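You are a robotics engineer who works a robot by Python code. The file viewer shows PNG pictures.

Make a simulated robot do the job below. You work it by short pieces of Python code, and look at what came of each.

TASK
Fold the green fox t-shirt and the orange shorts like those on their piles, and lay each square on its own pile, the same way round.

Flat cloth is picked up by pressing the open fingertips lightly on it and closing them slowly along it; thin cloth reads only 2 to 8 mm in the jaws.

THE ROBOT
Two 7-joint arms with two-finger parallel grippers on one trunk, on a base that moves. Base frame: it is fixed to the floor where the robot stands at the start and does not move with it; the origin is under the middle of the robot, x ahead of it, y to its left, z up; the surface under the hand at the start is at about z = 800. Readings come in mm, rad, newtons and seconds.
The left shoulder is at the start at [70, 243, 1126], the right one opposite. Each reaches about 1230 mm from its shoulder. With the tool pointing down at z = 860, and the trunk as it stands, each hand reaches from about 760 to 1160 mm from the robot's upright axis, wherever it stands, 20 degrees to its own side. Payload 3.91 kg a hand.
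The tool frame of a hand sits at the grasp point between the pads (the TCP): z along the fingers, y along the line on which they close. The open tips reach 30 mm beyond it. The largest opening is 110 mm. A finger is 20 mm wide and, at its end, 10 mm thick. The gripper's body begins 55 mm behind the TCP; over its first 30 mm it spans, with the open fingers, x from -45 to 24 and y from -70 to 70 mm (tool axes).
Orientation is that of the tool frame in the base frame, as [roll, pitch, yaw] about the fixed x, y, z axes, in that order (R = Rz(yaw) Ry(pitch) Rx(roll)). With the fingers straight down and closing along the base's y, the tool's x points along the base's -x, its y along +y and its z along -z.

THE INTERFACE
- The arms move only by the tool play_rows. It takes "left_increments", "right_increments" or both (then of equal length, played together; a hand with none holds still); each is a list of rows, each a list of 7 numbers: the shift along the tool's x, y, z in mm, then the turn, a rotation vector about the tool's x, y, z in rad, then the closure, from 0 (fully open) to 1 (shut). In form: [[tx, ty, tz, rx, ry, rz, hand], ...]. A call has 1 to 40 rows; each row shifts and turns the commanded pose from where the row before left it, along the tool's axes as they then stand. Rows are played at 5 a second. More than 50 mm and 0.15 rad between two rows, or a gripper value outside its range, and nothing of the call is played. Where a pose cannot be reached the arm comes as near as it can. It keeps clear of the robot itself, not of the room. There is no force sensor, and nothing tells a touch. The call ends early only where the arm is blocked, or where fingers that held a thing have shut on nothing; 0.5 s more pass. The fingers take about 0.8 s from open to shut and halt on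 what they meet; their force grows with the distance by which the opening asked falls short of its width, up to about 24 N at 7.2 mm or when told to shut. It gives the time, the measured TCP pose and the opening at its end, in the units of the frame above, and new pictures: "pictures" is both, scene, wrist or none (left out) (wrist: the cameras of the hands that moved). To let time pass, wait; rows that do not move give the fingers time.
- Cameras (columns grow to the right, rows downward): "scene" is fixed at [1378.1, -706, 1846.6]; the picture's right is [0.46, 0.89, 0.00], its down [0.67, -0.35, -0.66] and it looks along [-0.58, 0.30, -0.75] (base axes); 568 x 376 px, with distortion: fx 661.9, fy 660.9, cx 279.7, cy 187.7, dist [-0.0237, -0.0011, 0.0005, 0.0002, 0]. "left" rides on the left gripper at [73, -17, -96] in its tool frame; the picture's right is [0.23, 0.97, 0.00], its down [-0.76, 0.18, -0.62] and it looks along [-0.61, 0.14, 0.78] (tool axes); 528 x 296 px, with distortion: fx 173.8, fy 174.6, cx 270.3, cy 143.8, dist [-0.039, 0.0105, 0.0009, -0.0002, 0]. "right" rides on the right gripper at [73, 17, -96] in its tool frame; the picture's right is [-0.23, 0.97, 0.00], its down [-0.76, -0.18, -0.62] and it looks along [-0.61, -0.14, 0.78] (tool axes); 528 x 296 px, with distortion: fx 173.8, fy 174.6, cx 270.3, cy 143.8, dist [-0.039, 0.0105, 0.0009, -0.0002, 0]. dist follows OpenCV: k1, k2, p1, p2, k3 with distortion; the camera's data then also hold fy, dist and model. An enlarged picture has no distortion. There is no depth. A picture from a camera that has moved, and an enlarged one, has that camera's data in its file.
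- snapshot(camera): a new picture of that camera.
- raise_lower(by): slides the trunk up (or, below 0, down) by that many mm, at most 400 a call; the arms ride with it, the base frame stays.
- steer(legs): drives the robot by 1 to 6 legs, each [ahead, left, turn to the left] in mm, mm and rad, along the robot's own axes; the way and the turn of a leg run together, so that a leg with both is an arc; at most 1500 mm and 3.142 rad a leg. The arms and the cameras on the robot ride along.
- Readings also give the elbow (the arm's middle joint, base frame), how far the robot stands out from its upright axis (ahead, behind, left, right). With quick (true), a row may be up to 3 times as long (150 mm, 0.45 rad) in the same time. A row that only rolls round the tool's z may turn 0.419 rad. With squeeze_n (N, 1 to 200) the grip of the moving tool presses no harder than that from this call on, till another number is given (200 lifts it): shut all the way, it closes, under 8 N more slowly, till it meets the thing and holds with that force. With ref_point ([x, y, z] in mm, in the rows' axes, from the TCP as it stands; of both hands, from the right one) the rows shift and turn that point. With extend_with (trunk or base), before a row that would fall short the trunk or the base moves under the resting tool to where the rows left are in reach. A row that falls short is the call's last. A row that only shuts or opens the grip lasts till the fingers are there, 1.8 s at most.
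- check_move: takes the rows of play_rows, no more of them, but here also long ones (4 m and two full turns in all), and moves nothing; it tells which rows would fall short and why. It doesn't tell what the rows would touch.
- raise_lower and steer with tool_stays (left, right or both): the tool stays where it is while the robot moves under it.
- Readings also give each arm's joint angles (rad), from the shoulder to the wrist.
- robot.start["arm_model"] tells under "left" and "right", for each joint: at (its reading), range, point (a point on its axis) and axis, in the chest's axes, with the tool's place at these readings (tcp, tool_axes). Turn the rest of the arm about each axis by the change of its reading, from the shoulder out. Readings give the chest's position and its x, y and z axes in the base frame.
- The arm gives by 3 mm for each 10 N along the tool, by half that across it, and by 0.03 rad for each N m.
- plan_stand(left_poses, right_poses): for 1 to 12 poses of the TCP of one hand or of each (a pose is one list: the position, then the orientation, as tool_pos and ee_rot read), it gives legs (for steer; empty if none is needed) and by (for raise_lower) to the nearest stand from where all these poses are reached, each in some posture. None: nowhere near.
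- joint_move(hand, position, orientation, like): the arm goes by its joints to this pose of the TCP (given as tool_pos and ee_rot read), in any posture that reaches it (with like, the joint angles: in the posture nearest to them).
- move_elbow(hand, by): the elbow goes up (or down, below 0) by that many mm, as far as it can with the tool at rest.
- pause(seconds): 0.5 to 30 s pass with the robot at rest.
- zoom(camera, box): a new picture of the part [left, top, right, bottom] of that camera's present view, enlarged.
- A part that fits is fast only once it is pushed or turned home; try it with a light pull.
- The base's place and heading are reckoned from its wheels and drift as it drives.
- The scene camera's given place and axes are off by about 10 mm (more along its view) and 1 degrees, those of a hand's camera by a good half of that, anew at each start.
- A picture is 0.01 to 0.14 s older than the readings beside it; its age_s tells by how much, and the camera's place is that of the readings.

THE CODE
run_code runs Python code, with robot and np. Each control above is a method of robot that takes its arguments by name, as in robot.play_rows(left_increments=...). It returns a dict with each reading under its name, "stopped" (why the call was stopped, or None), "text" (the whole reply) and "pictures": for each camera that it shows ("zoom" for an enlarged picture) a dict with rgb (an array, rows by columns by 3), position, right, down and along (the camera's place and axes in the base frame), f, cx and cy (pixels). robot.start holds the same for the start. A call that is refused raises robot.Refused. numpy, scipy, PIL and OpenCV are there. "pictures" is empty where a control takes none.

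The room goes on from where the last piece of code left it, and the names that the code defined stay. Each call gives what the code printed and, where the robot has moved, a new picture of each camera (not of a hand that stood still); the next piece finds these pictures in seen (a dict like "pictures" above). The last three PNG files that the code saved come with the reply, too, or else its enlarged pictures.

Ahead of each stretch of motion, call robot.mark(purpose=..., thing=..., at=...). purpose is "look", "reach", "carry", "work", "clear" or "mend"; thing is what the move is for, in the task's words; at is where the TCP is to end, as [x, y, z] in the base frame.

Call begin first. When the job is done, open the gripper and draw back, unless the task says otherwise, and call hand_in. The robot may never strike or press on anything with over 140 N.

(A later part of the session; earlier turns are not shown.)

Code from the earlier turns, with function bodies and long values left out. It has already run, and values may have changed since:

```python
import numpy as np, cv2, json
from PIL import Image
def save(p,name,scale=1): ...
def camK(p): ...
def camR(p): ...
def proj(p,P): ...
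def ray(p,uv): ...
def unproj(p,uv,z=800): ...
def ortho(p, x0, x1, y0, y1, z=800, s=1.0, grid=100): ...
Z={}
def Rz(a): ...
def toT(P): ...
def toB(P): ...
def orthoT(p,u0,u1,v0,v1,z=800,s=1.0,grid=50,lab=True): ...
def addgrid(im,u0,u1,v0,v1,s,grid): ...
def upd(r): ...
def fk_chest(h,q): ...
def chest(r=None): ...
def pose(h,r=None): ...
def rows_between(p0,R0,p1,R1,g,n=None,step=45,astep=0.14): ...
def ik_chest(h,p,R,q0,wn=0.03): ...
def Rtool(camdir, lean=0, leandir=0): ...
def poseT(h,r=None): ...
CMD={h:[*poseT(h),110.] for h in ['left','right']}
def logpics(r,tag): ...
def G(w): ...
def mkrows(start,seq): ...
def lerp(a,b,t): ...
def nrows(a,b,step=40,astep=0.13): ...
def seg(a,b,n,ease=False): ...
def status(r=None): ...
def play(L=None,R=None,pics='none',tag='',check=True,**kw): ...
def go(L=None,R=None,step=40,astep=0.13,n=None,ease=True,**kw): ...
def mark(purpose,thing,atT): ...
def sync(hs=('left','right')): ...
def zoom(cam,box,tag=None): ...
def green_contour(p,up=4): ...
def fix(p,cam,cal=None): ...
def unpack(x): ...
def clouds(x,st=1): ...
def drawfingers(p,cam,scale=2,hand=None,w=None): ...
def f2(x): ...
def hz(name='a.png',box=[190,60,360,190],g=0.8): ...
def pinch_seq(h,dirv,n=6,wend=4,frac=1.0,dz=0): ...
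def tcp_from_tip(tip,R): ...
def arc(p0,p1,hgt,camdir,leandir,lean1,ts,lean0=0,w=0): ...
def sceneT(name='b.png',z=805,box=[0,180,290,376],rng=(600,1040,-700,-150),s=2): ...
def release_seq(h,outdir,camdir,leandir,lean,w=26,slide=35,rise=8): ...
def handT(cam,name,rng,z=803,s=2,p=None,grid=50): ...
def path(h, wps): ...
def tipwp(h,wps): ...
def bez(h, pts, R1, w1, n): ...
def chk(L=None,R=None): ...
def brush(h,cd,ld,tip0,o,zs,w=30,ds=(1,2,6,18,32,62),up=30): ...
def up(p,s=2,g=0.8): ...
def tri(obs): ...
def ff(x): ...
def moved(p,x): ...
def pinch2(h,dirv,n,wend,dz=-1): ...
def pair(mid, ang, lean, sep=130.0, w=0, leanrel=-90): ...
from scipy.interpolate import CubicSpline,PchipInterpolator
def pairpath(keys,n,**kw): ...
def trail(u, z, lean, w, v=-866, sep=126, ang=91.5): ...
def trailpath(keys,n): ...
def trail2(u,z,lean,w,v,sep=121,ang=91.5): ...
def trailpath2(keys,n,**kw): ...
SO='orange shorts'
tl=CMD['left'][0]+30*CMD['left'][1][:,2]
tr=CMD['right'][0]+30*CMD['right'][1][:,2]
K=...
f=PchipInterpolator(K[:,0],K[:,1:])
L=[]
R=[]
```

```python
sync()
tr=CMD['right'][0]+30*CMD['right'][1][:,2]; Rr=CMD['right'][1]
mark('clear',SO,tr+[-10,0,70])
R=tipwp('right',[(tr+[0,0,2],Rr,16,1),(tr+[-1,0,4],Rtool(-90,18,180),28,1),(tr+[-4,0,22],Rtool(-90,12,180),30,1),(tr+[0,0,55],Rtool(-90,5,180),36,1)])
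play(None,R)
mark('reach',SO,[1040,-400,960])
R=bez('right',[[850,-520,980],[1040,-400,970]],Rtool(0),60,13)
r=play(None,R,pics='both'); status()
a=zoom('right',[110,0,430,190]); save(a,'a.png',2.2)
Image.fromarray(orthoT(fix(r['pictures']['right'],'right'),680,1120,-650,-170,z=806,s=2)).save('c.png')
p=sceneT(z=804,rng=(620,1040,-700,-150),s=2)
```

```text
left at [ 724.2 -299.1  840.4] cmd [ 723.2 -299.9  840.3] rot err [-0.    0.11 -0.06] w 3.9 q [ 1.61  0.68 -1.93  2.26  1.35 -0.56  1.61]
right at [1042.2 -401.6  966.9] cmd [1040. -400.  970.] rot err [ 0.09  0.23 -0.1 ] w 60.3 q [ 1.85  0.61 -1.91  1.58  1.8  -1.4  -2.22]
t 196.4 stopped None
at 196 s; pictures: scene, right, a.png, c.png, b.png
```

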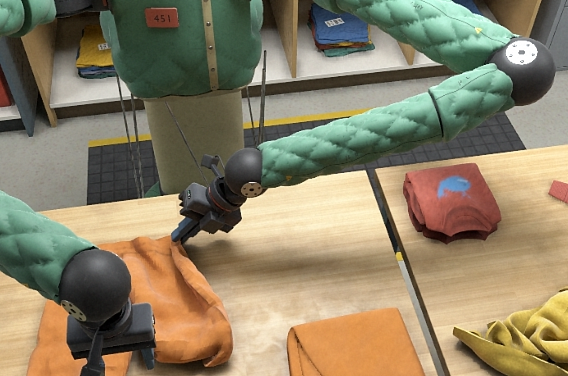

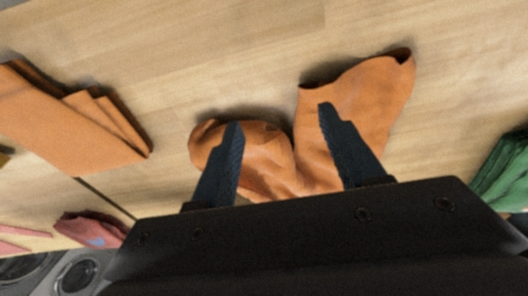

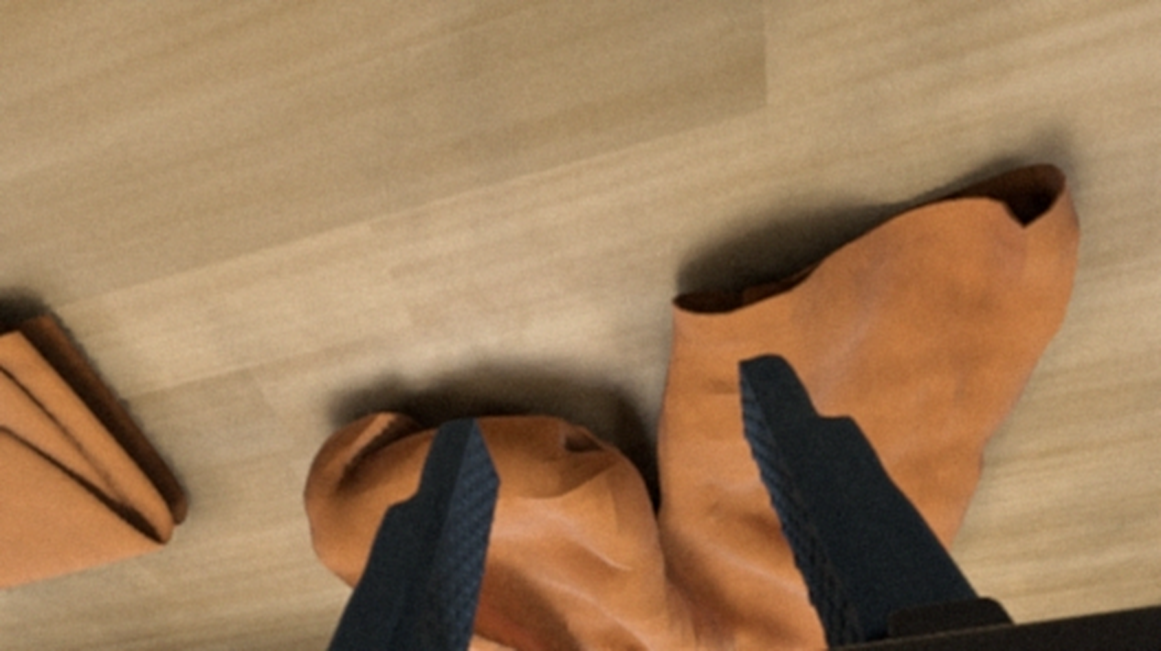

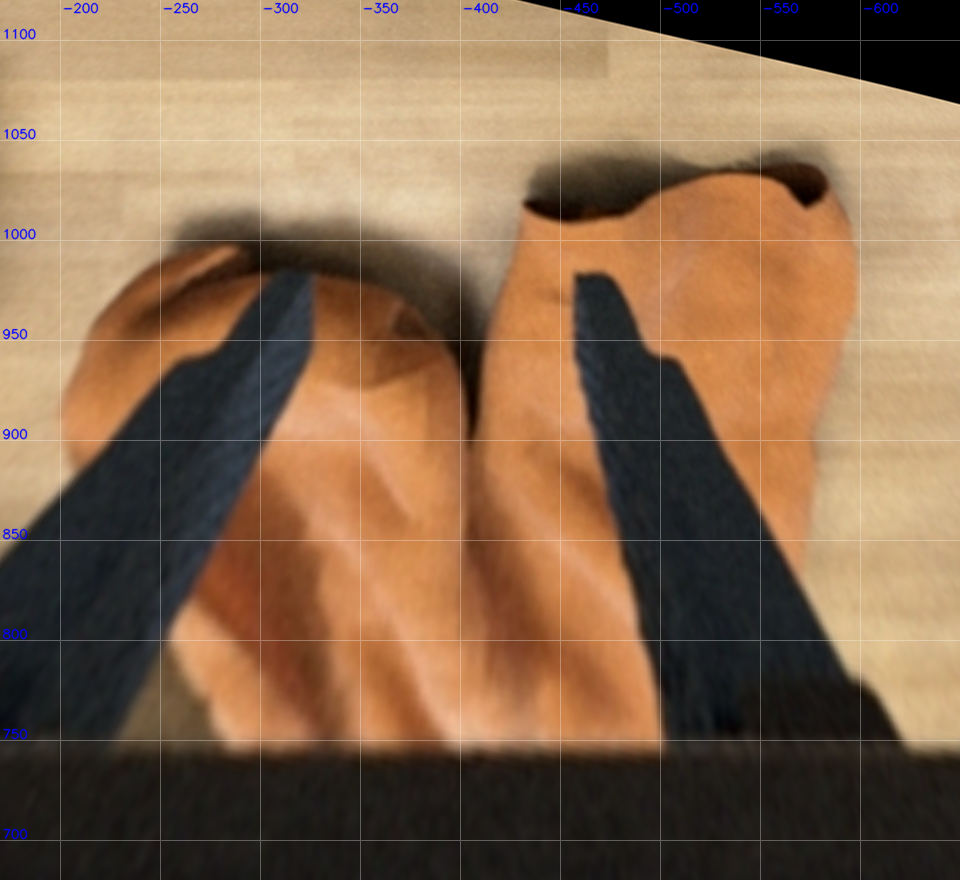

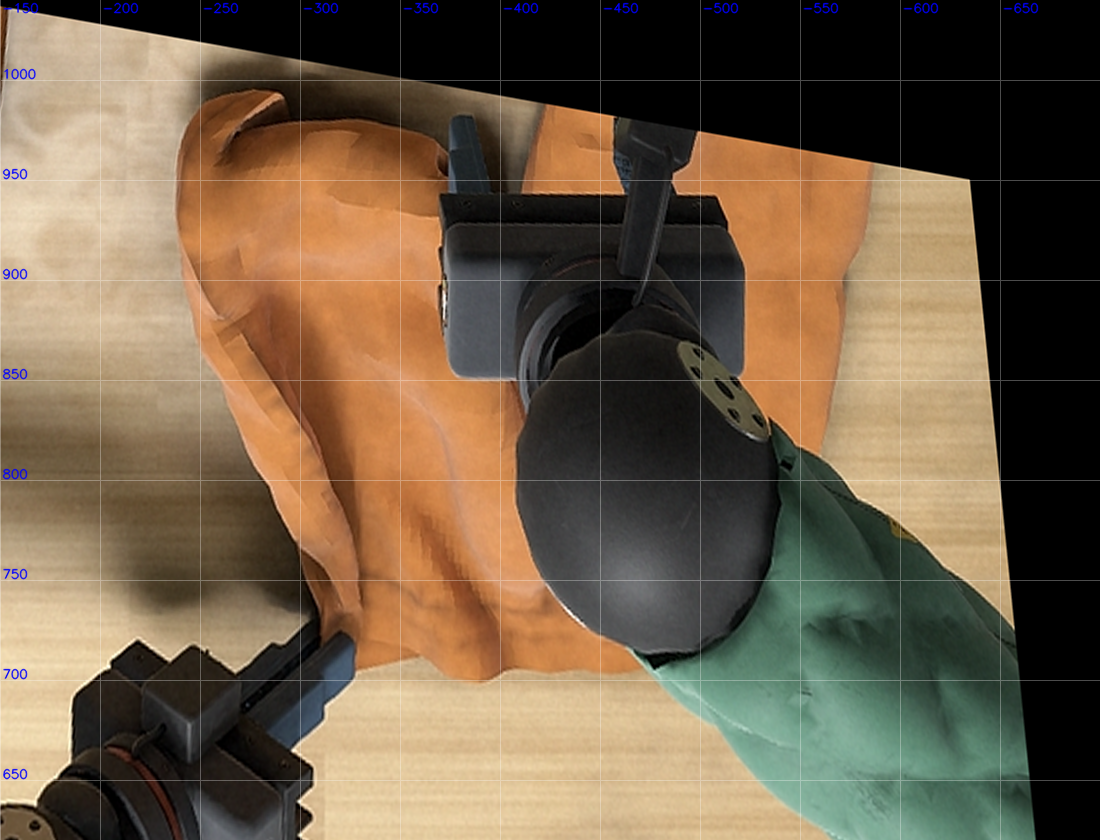

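```python
Z['d1']=zoom('scene',[150,285,250,376]); Z['d2']=zoom('right',[175,100,305,190])
Image.fromarray(np.vstack([up(Z['d1'],g=0.9)[:, :1056],up(Z['d2'],g=0.8)])).save('a.png')
d1=fix(Z['d1'],'scene');d2=fix(Z['d2'],'right')
```

```text
at 196 s; pictures: a.png
```

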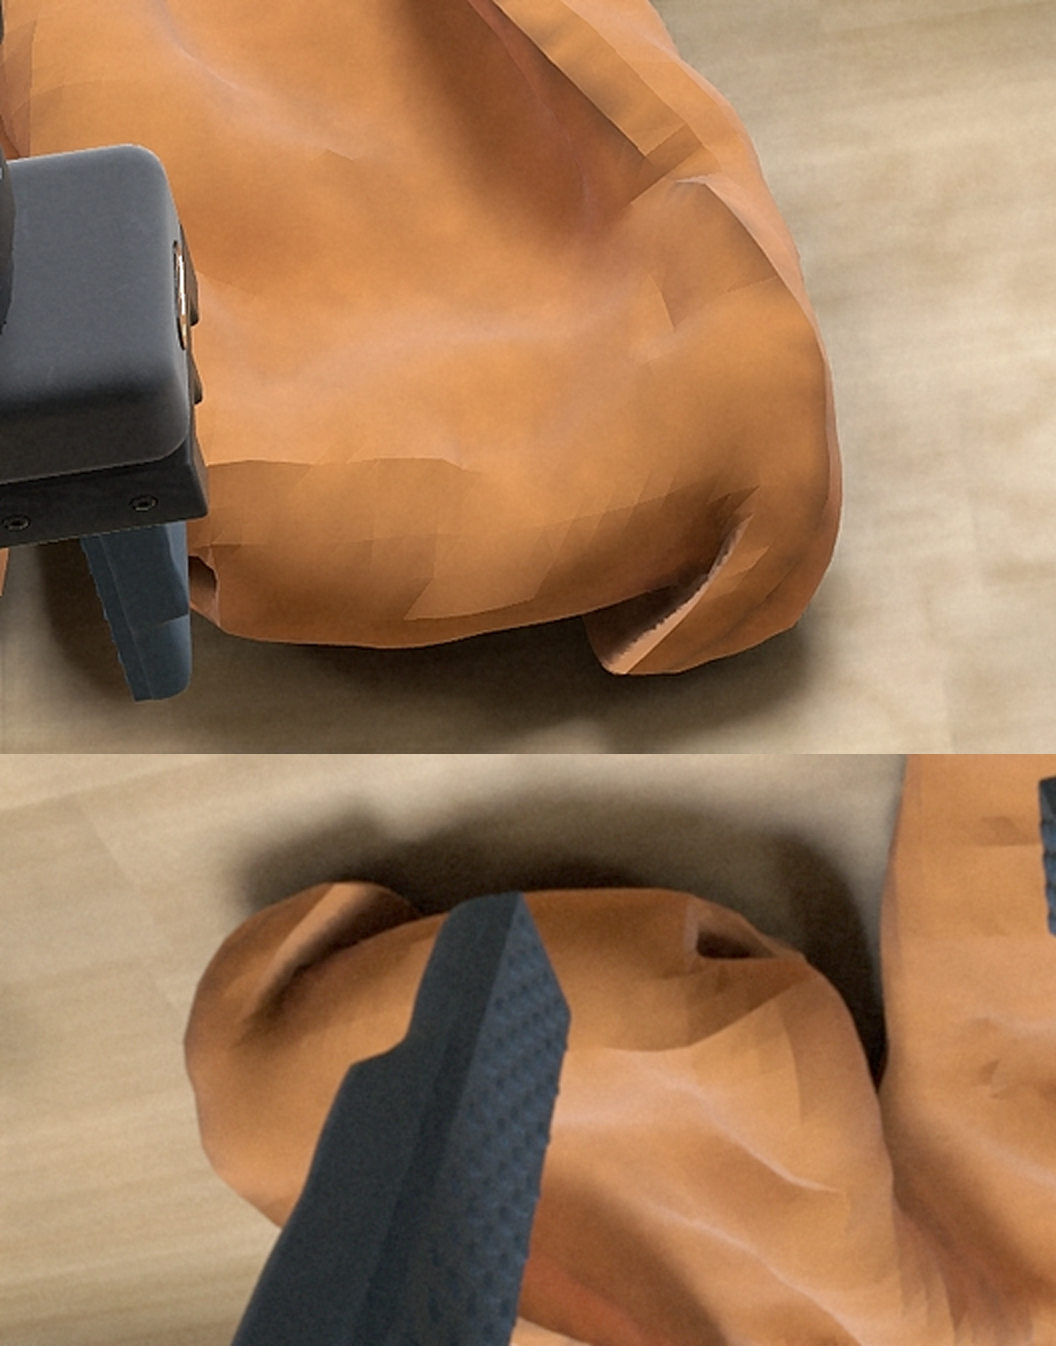

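```python
for nm,p1,p2 in [('flap end',(615,670),(338,884)),('crease top',(745,515),(258,1012)),('dimple',(216,568),(697,950)),('flap outer',(795,626),(222,940)),('dome',(450,460),(640,1050)),('left edge',(835,480),(186,1050))]:
    print(nm,tri([(d1,np.array(p1)/2),(d2,(np.array(p2)-[0,754])/2)]))
```

```text
flap end (array([1000.81, -288.71,  817.78]), [0.8, 0.8])
crease top (array([ 977.19, -258.8 ,  829.11]), [0.6, 0.6])
dimple (array([ 959.9 , -367.24,  812.5 ]), [0.5, 0.5])
flap outer (array([ 993.76, -251.88,  814.91]), [1.4, 1.4])
dome (array([ 906.78, -326.09,  764.86]), [11.0, 11.0])
left edge (array([ 975.28, -239.97,  835.47]), [0.1, 0.1])
at 196 s; pictures: none, as the robot has not moved
```

```python
sync()
R0=Rtool(0)
mark('work',SO,[1008,-595,831])
R=bez('right',[[1020,-545,930],[1008,-553,850]],R0,30,7)
CM=CMD['right']; CMD['right']=R[-1]
R+=path('right',[([1008,-553,831.5],R0,30,3),([1008,-597,831.5],R0,30,6)]); CMD['right']=CM
r=play(None,R,pics='both'); status()
p=sceneT(z=804,rng=(620,1040,-700,-150),s=2)
```

```text
left at [ 724.4 -300.   840.4] cmd [ 724.2 -299.1  840.4] rot err [ 0.   -0.11  0.11] w 3.9 q [ 1.61  0.68 -1.93  2.26  1.35 -0.56  1.61]
right at [1007.3 -597.6  832.5] cmd [1008.  -597.   831.5] rot err [-0.09  0.11  0.01] w 30.4 q [ 1.77  0.88 -2.03  1.66  1.67 -1.25 -2.4 ]
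t 200.2 stopped None
at 200 s; pictures: scene, right, b.png
```

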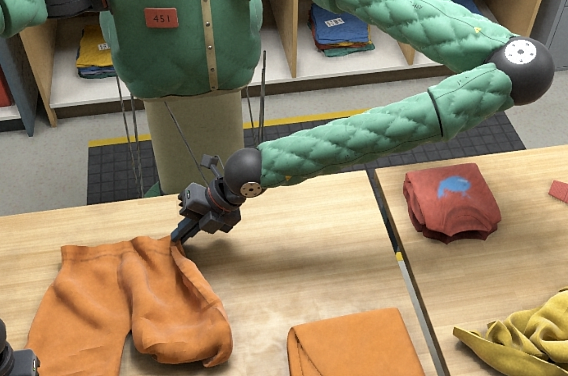

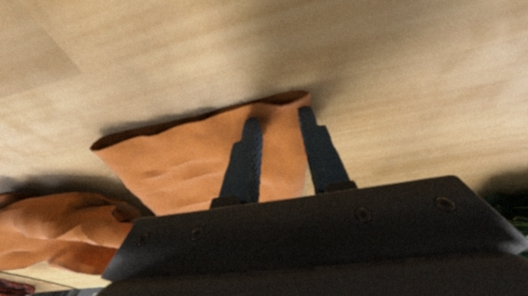

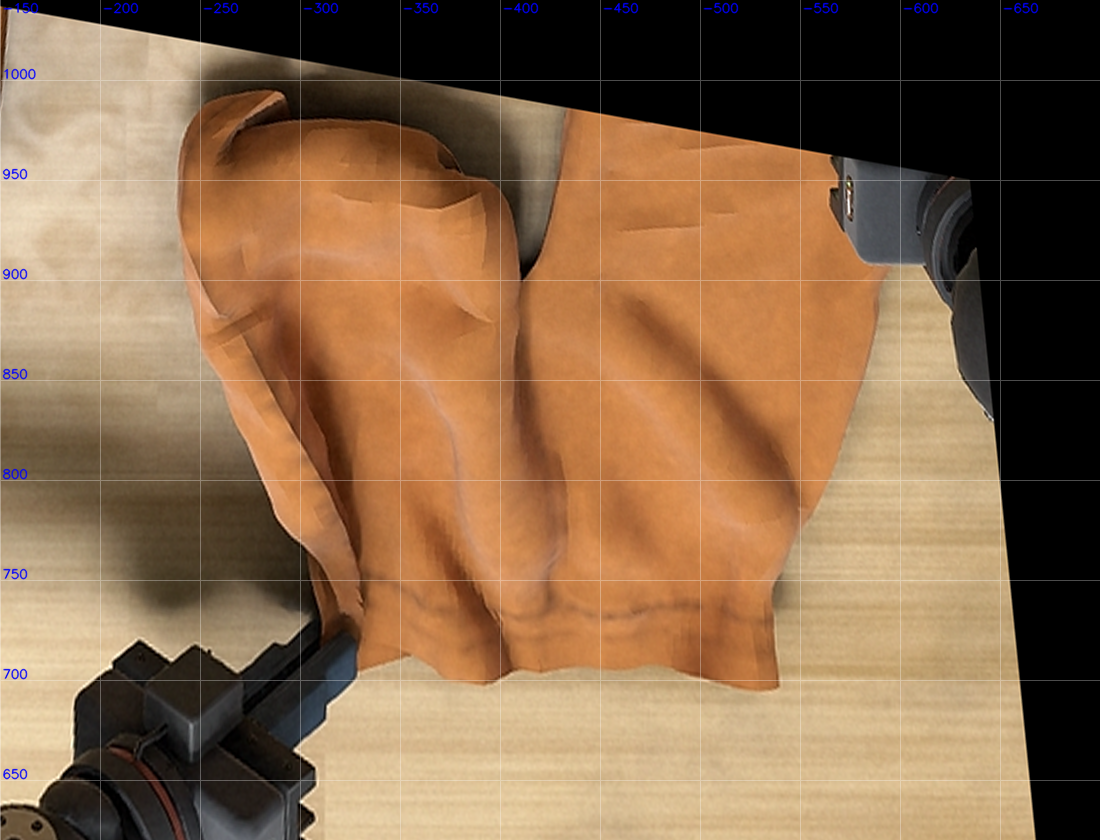

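```python
tl=CMD['left'][0]+30*CMD['left'][1][:,2]; print(tl)
mark('work',SO,[728,-250,838])
L=tipwp('left',[([724,-319,818],Rtool(180,35,90),18,1),([724,-318,819],Rtool(180,27,90),32,1),([725,-317,818],Rtool(180,19,90),46,1),([726,-317,815],Rtool(180,11,90),58,1),([727,-316,810],Rtool(180,3,90),60,1)])
r=play(L,None,pics='both'); status()
save(zoom('left',[120,30,400,190]),'a.png',2)
p=zoom('scene',[110,215,240,330]); save(p,'b.png',2)
```

```text
[ 724.04 -319.26  818.18]
left at [ 726.1 -315.6  840.1] cmd [ 727.  -314.4  840. ] rot err [ 0.22 -0.11 -0.02] w 61.2 q [ 1.83  0.36 -2.01  2.15  1.56 -1.1   1.74]
right at [1007.5 -598.3  832.6] cmd [1008.  -597.   831.5] rot err [-0.09 -0.    0.01] w 30.4 q [ 1.77  0.88 -2.03  1.66  1.66 -1.25 -2.4 ]
t 202.1 stopped None
at 202 s; pictures: scene, left, a.png, b.png
```

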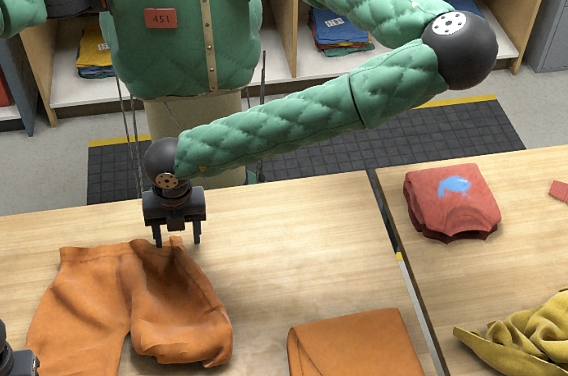

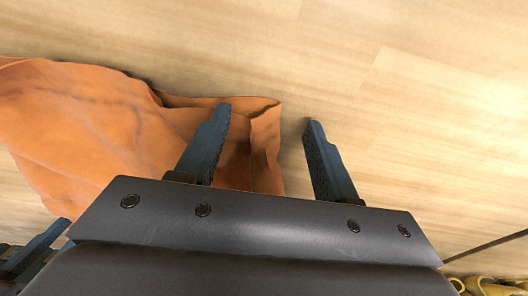

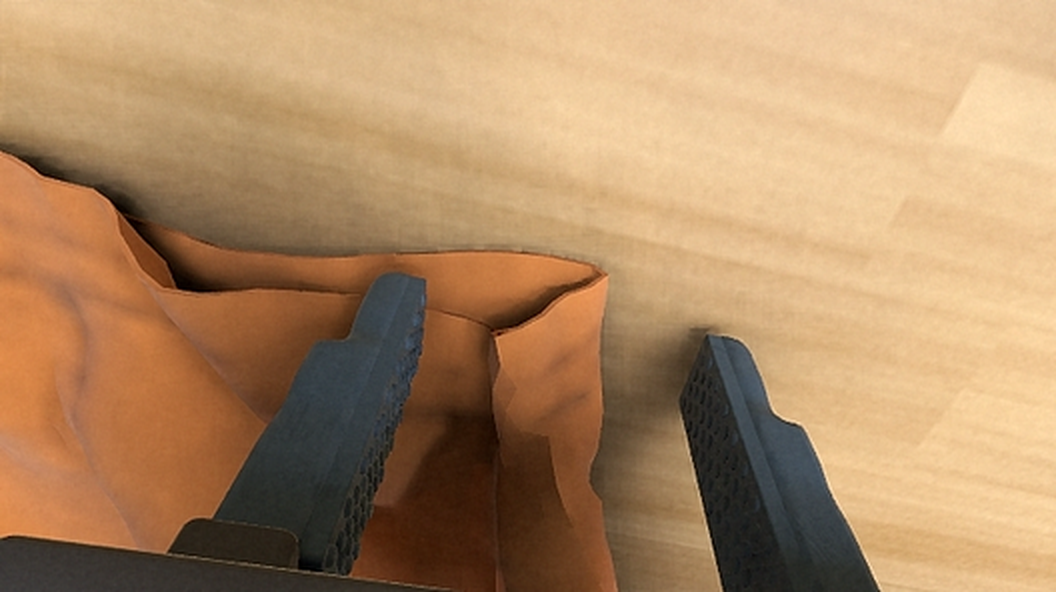

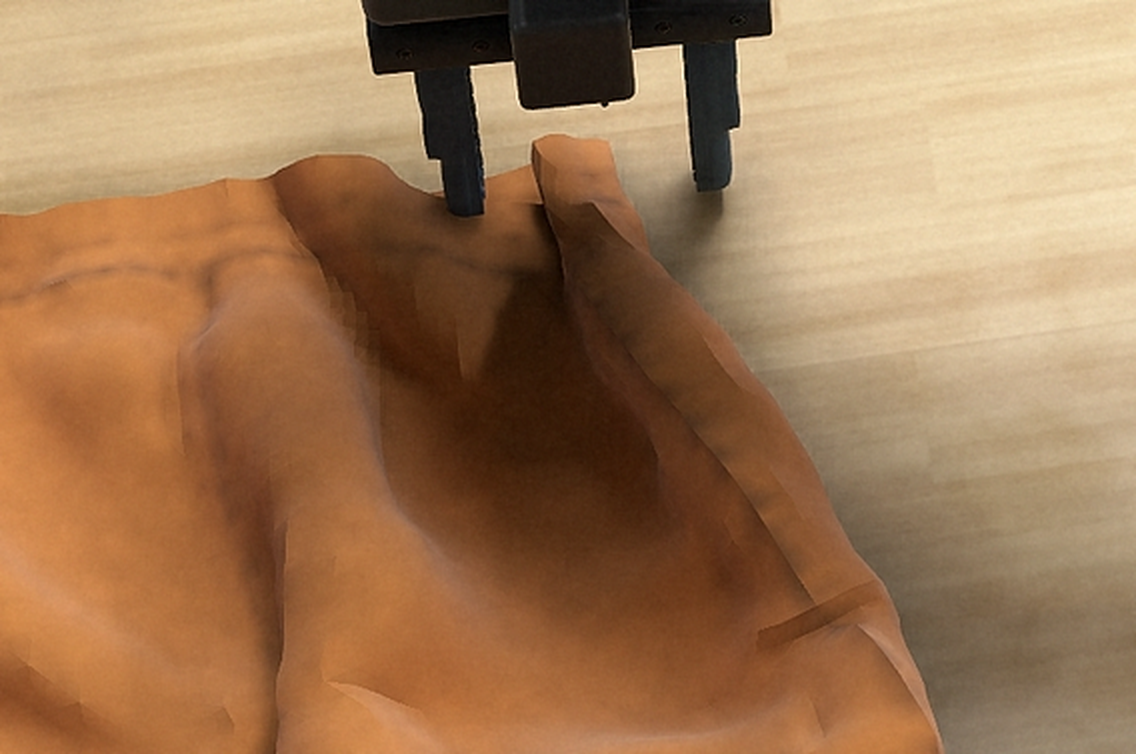

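```python
status()
```

```text
left at [ 726.1 -315.6  840.1] cmd [ 727.  -314.4  840. ] rot err [ 0.22 -0.11 -0.02] w 61.2 q [ 1.83  0.36 -2.01  2.15  1.56 -1.1   1.74]
right at [1007.5 -598.3  832.6] cmd [1008.  -597.   831.5] rot err [-0.09 -0.    0.01] w 30.4 q [ 1.77  0.88 -2.03  1.66  1.66 -1.25 -2.4 ]
t 202.1 stopped None
at 202 s; pictures: none, as the robot has not moved
```

```python
ps=sceneT('b.png',z=803,rng=(640,1100,-700,-150),s=2)
save(ps,'a.png',2)
pl=robot.snapshot(camera='left')['pictures']['left']; pr=robot.snapshot(camera='right')['pictures']['right']
im=np.vstack([pl['rgb'],pr['rgb']]); Image.fromarray(im).resize((im.shape[1]*2,im.shape[0]*2),Image.LANCZOS).save('c.png')
```

```text
at 202 s; pictures: b.png, a.png, c.png
```

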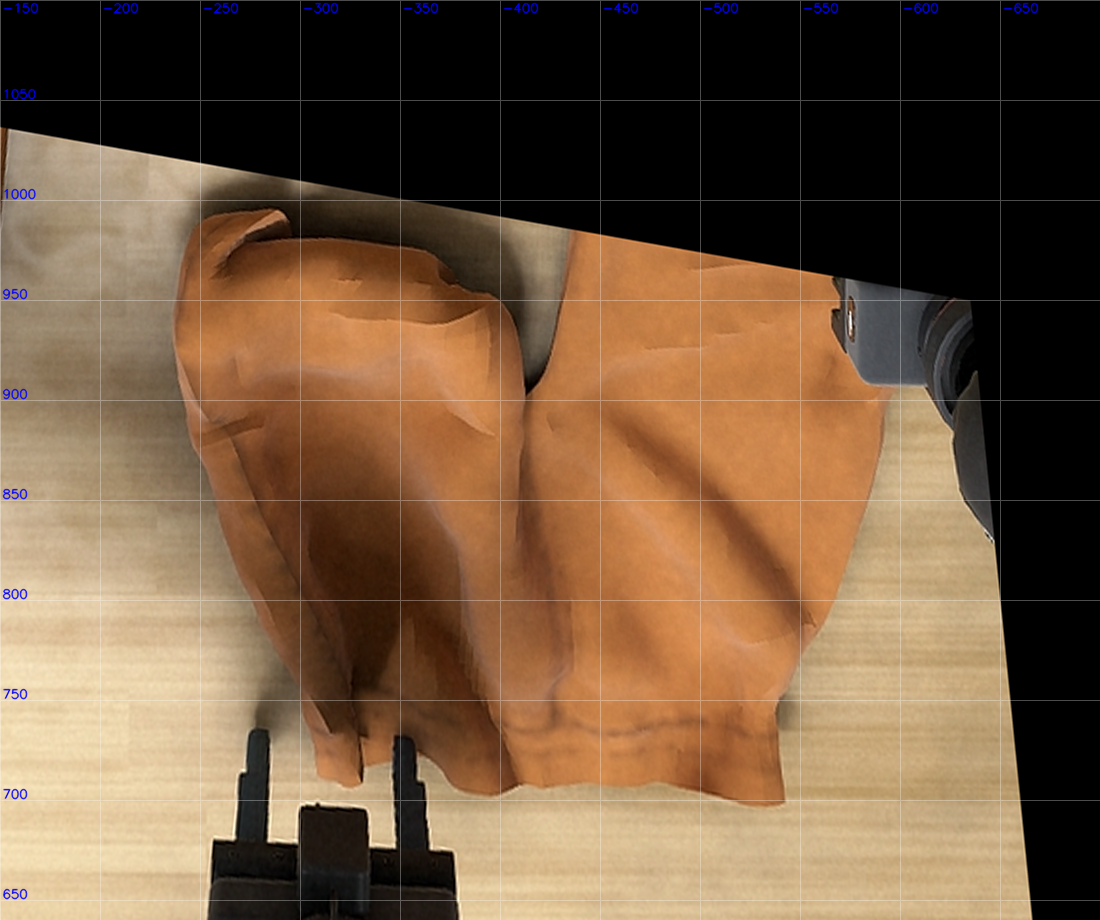

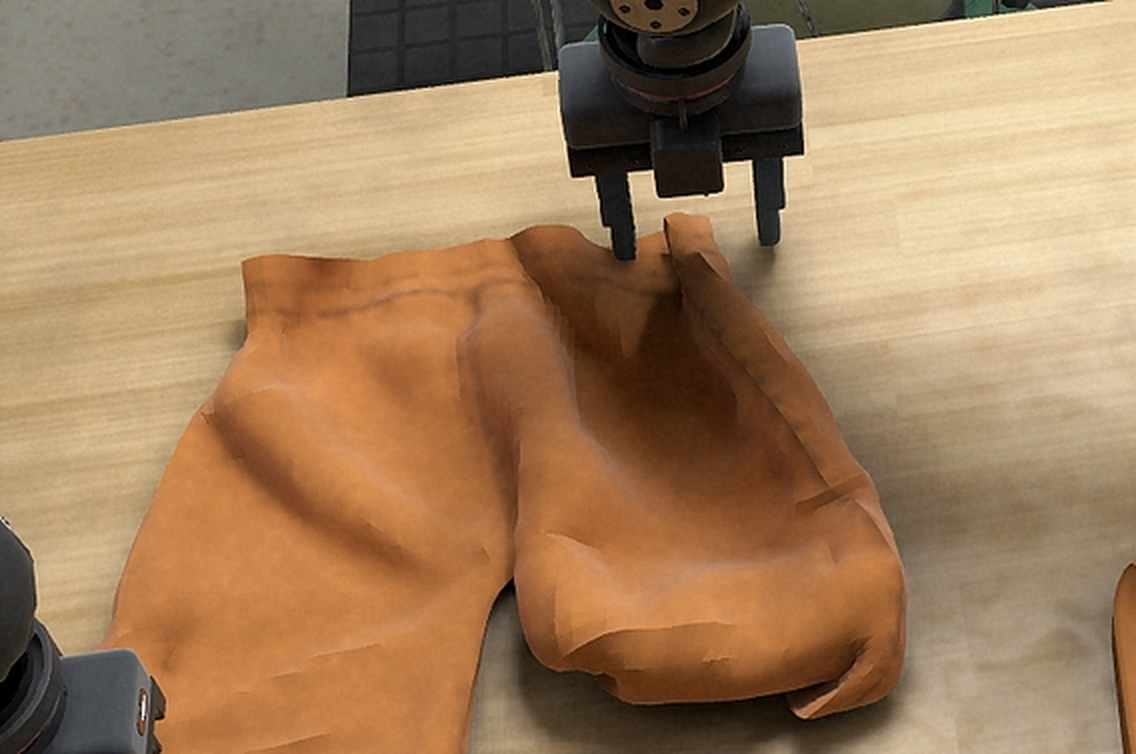

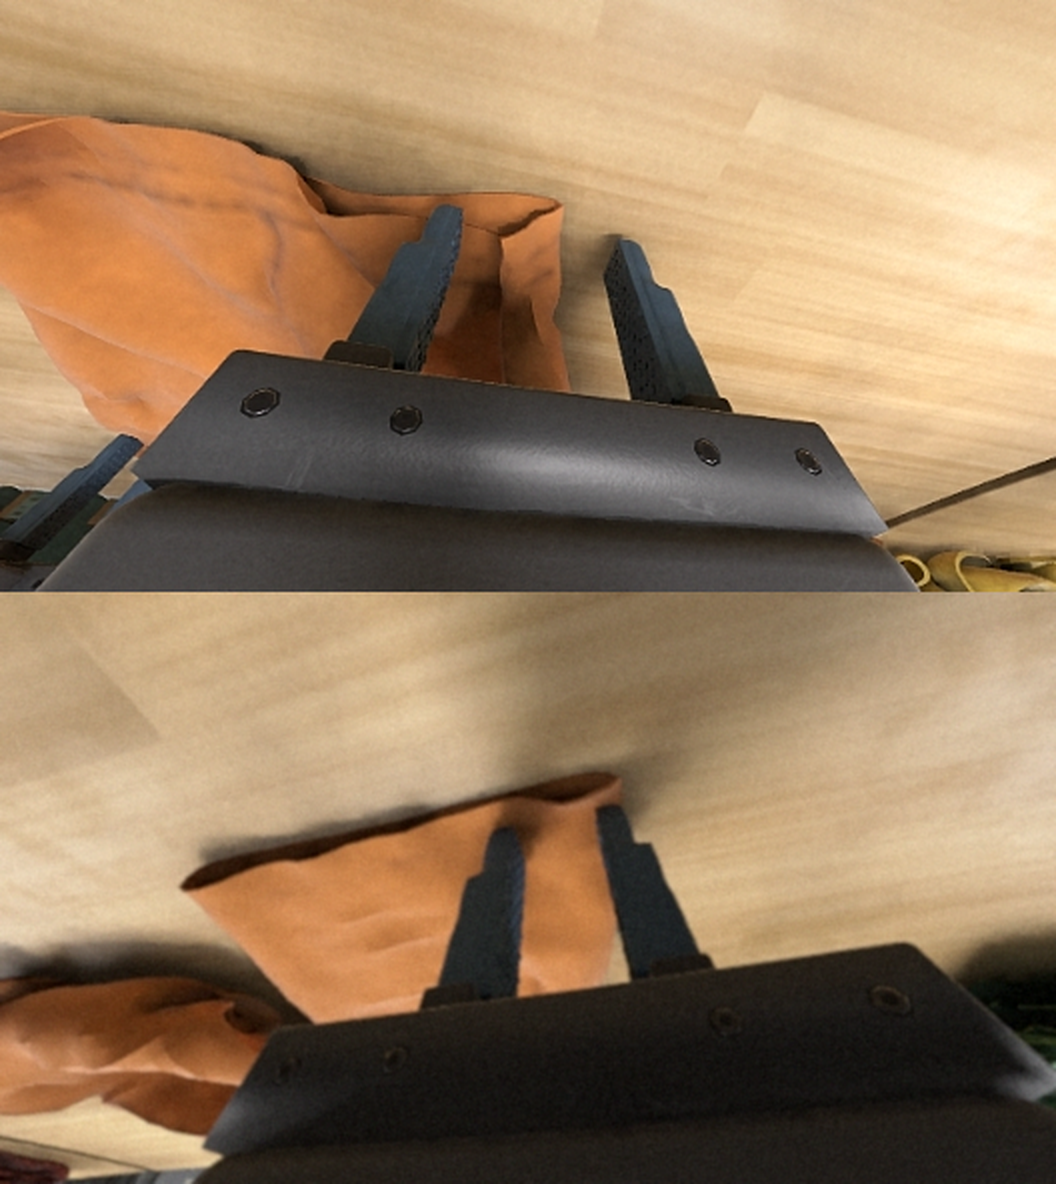

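```python
p=zoom('left',[130,70,330,200]); save(p,'a.png',2)
p2=zoom('scene',[130,205,230,275]); save(p2,'b.png',2)
p3=zoom('right',[0,130,200,296]); save(p3,'c.png',2)
```

```text
at 202 s; pictures: a.png, b.png, c.png
```

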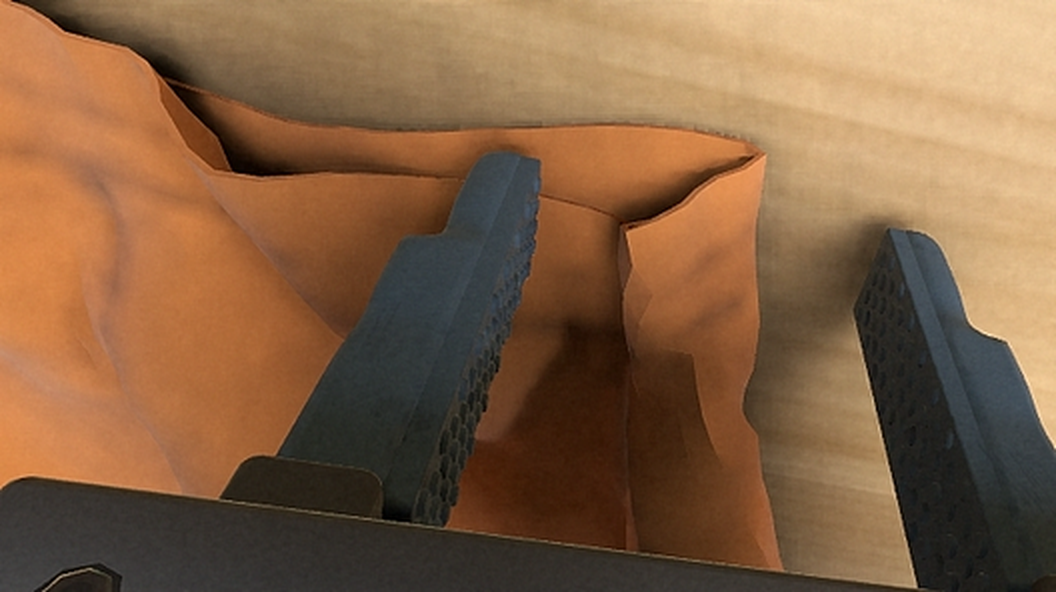

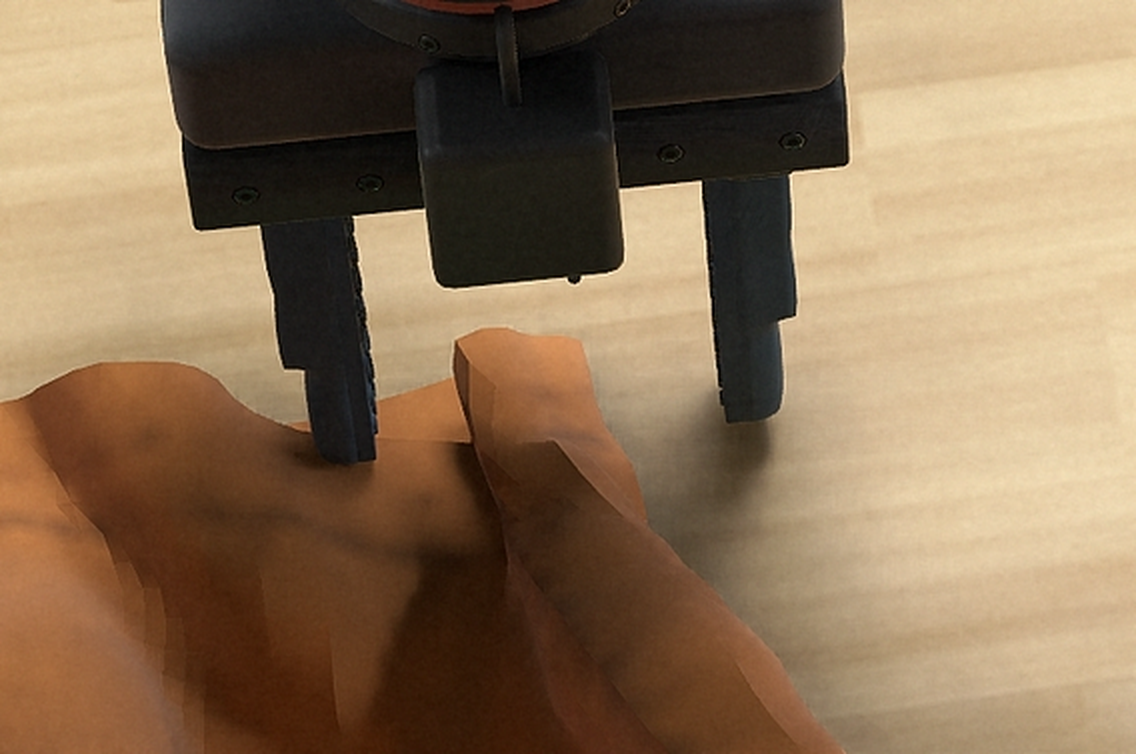

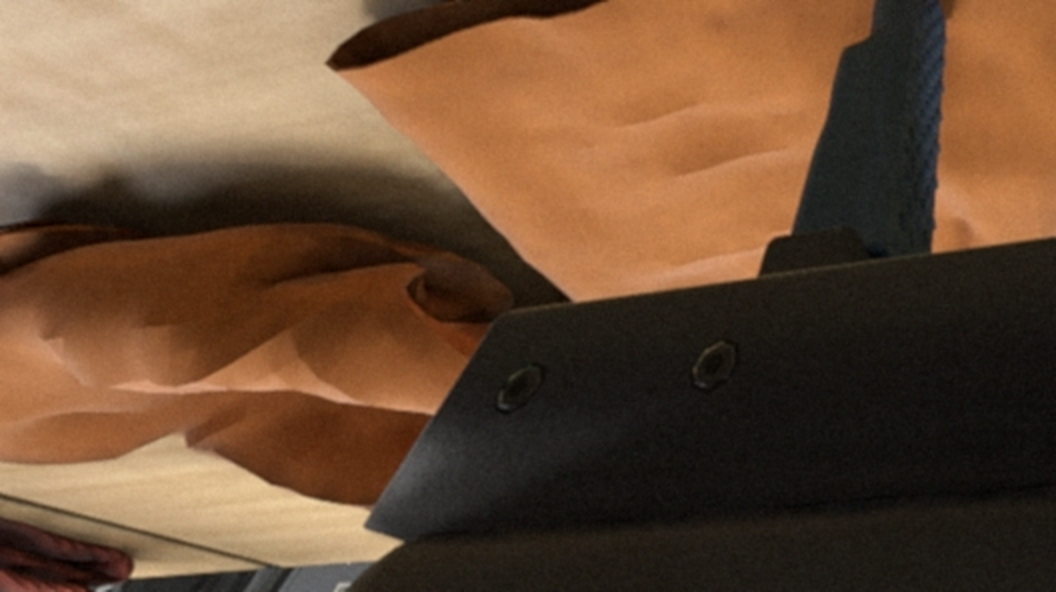

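```python
mark('work',SO,[733,-255,836])
R=Rtool(180,3,90)
s=tipwp('left',[((733,-312,806.5),R,60,1),((733,-296,805.5),R,60,2),((733,-272,805.5),R,60,3)])
r=play(L=s,pics='both'); status()
ps=sceneT('b.png',z=803,rng=(640,1100,-700,-150),s=2)
p=zoom('left',[110,60,330,200]); save(p,'a.png',2)
```

```text
left at [ 732.4 -271.1  835.3] cmd [ 733.  -270.4  835.5] rot err [-0.01 -0.11 -0.08] w 61.2 q [ 1.83  0.44 -2.05  2.19  1.54 -1.09  1.69]
right at [1007.5 -598.2  832.6] cmd [1008.  -597.   831.5] rot err [-0.21 -0.    0.01] w 30.4 q [ 1.77  0.88 -2.03  1.66  1.66 -1.25 -2.4 ]
t 203.7 stopped None
at 204 s; pictures: scene, left, b.png, a.png
```

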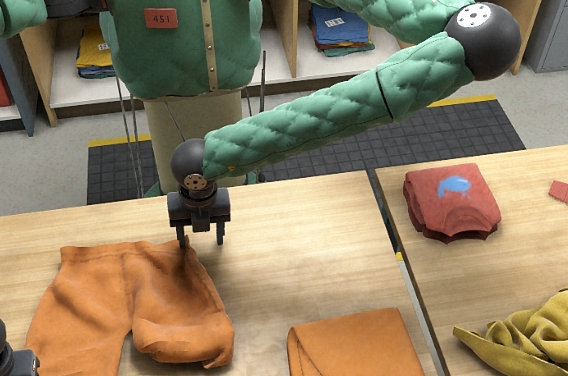

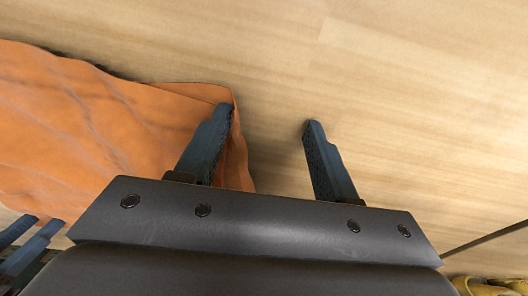

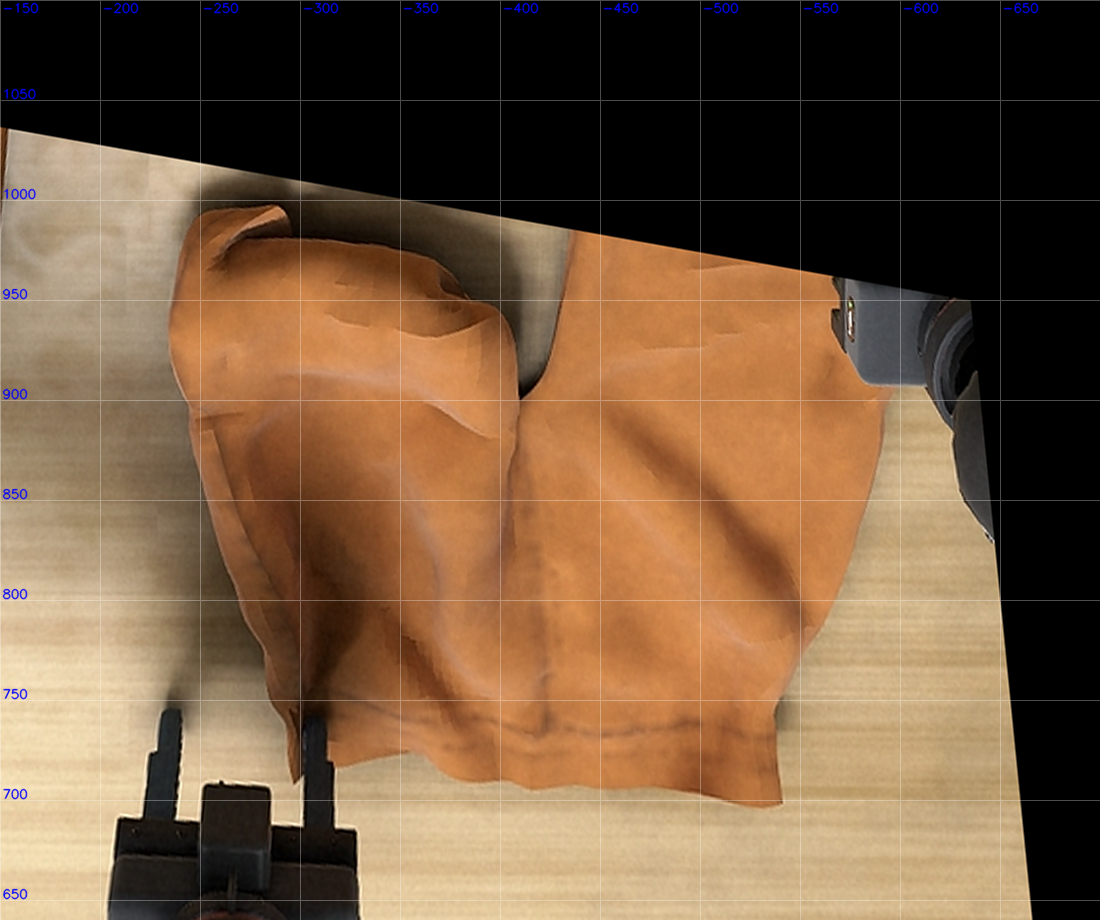

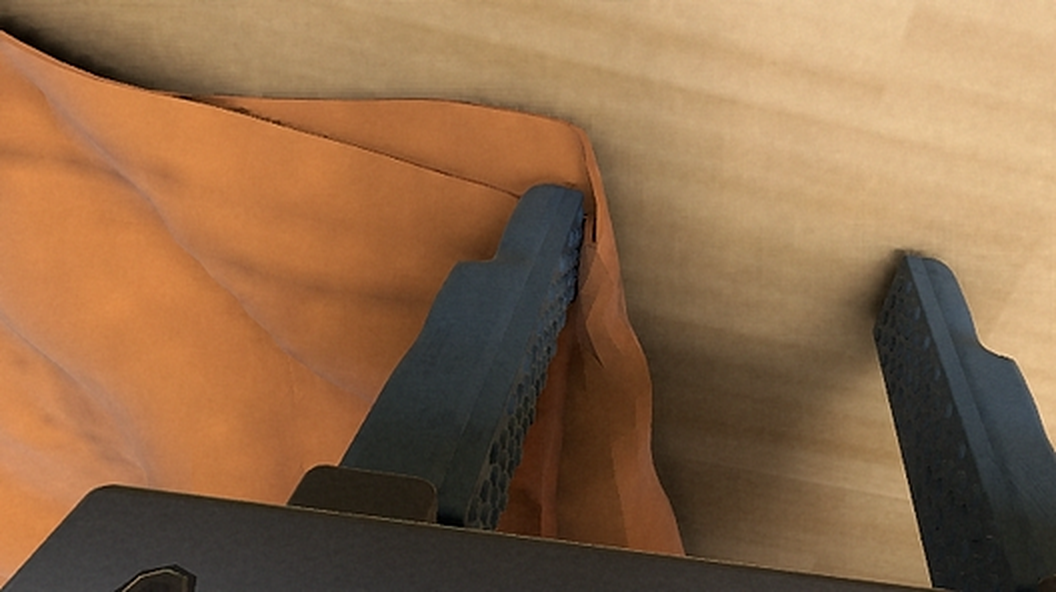

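```python
R=Rtool(180,3,90)
s=tipwp('left',[((733,-254,807),R,60,2)])
r=play(L=s,pics='both'); status()
ps=sceneT('b.png',z=803,rng=(640,1100,-700,-150),s=2)
p=zoom('left',[110,60,330,200]); save(p,'a.png',2)
```

```text
left at [ 732.4 -253.   836.8] cmd [ 733.  -252.4  837. ] rot err [-0.01 -0.11 -0.02] w 61.2 q [ 1.84  0.48 -2.05  2.21  1.54 -1.09  1.68]
right at [1007.5 -598.2  832.6] cmd [1008.  -597.   831.5] rot err [-0.21  0.   -0.1 ] w 30.4 q [ 1.77  0.88 -2.03  1.66  1.66 -1.25 -2.4 ]
t 204.4 stopped None
at 205 s; pictures: scene, left, b.png, a.png
```

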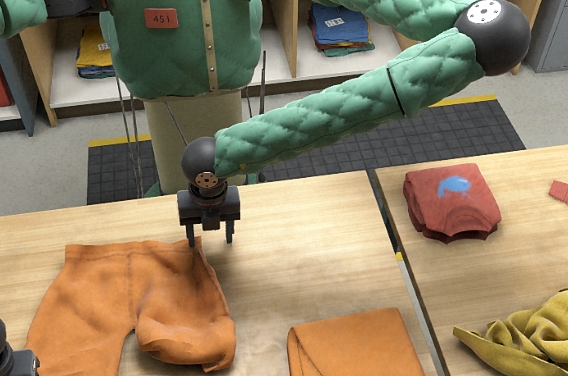

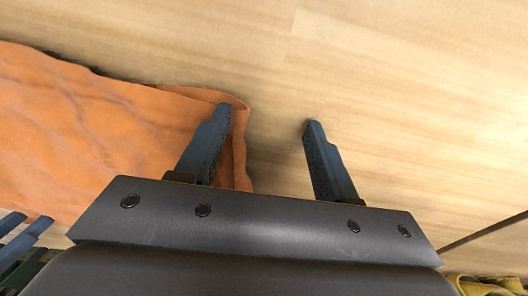

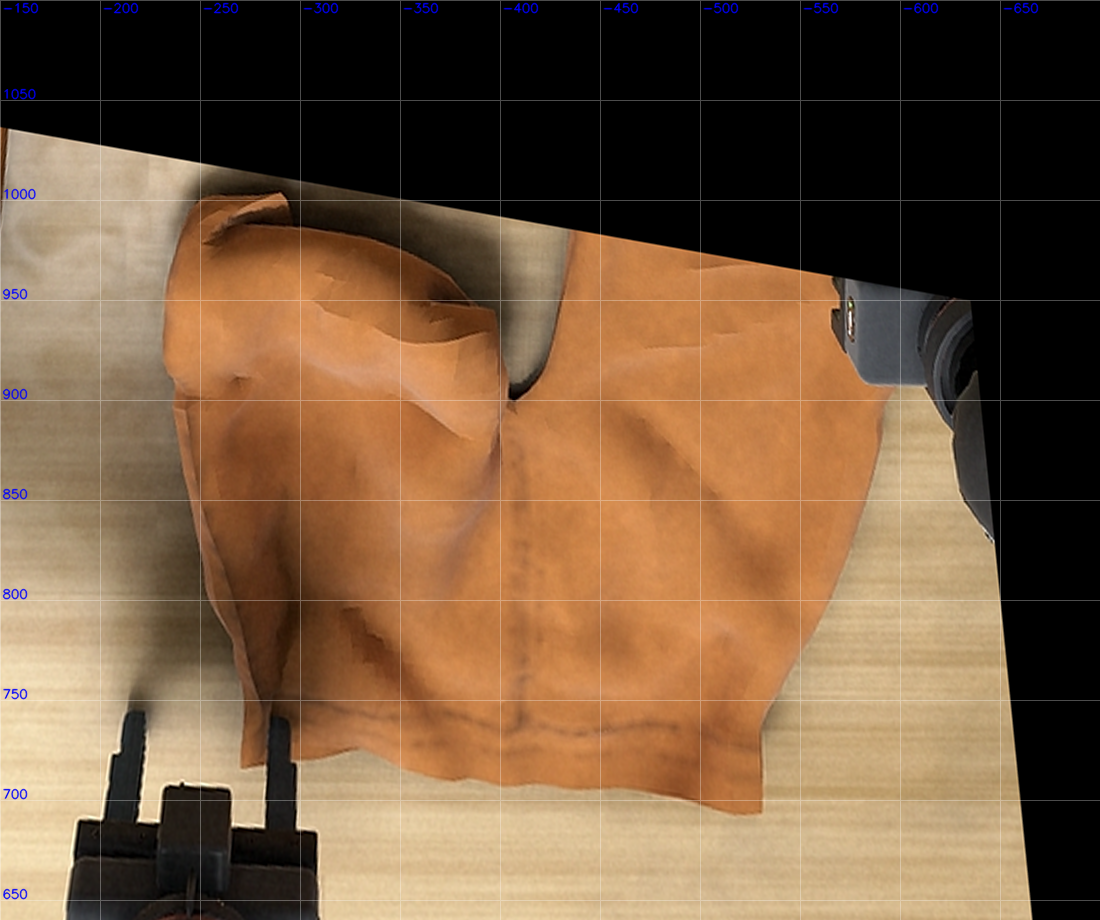

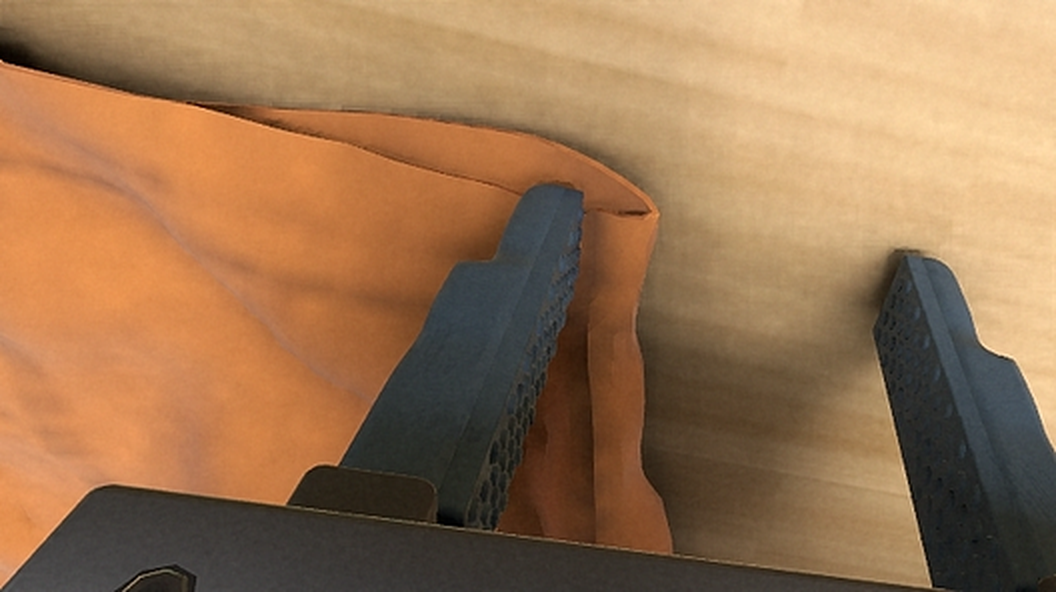

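```python
mark('reach',SO,[1020,-285,895])
R=Rtool(180)
sR=bez('right',[(1008,-597,900),(1020,-520,915),(1020,-285,895)],Rtool(0),44,11)
sL=tipwp('left',[((733,-262,816),Rtool(180,2,90),56,3),((735,-277,814),R,50,4),((735,-277,806),R,50,4)])
r=play(L=sL,R=sR,pics='both'); status()
ps=sceneT('b.png',z=803,rng=(640,1100,-700,-150),s=2)
p=zoom('right',[130,40,400,200]); save(p,'a.png',2)
p=zoom('left',[110,60,330,200]); save(p,'c.png',2)
```

```text
left at [ 734.3 -277.3  836.2] cmd [ 735. -277.  836.] rot err [ 0.09 -0.17 -0.08] w 51.3 q [ 1.84  0.4  -2.05  2.17  1.56 -1.13  1.7 ]
right at [1019.3 -285.1  895. ] cmd [1020. -285.  895.] rot err [-0.09  0.29 -0.1 ] w 44.4 q [ 1.78  0.44 -1.93  1.58  1.76 -1.3  -2.06]
t 207.3 stopped None
at 207 s; pictures: scene, right, left, b.png, a.png, c.png
```

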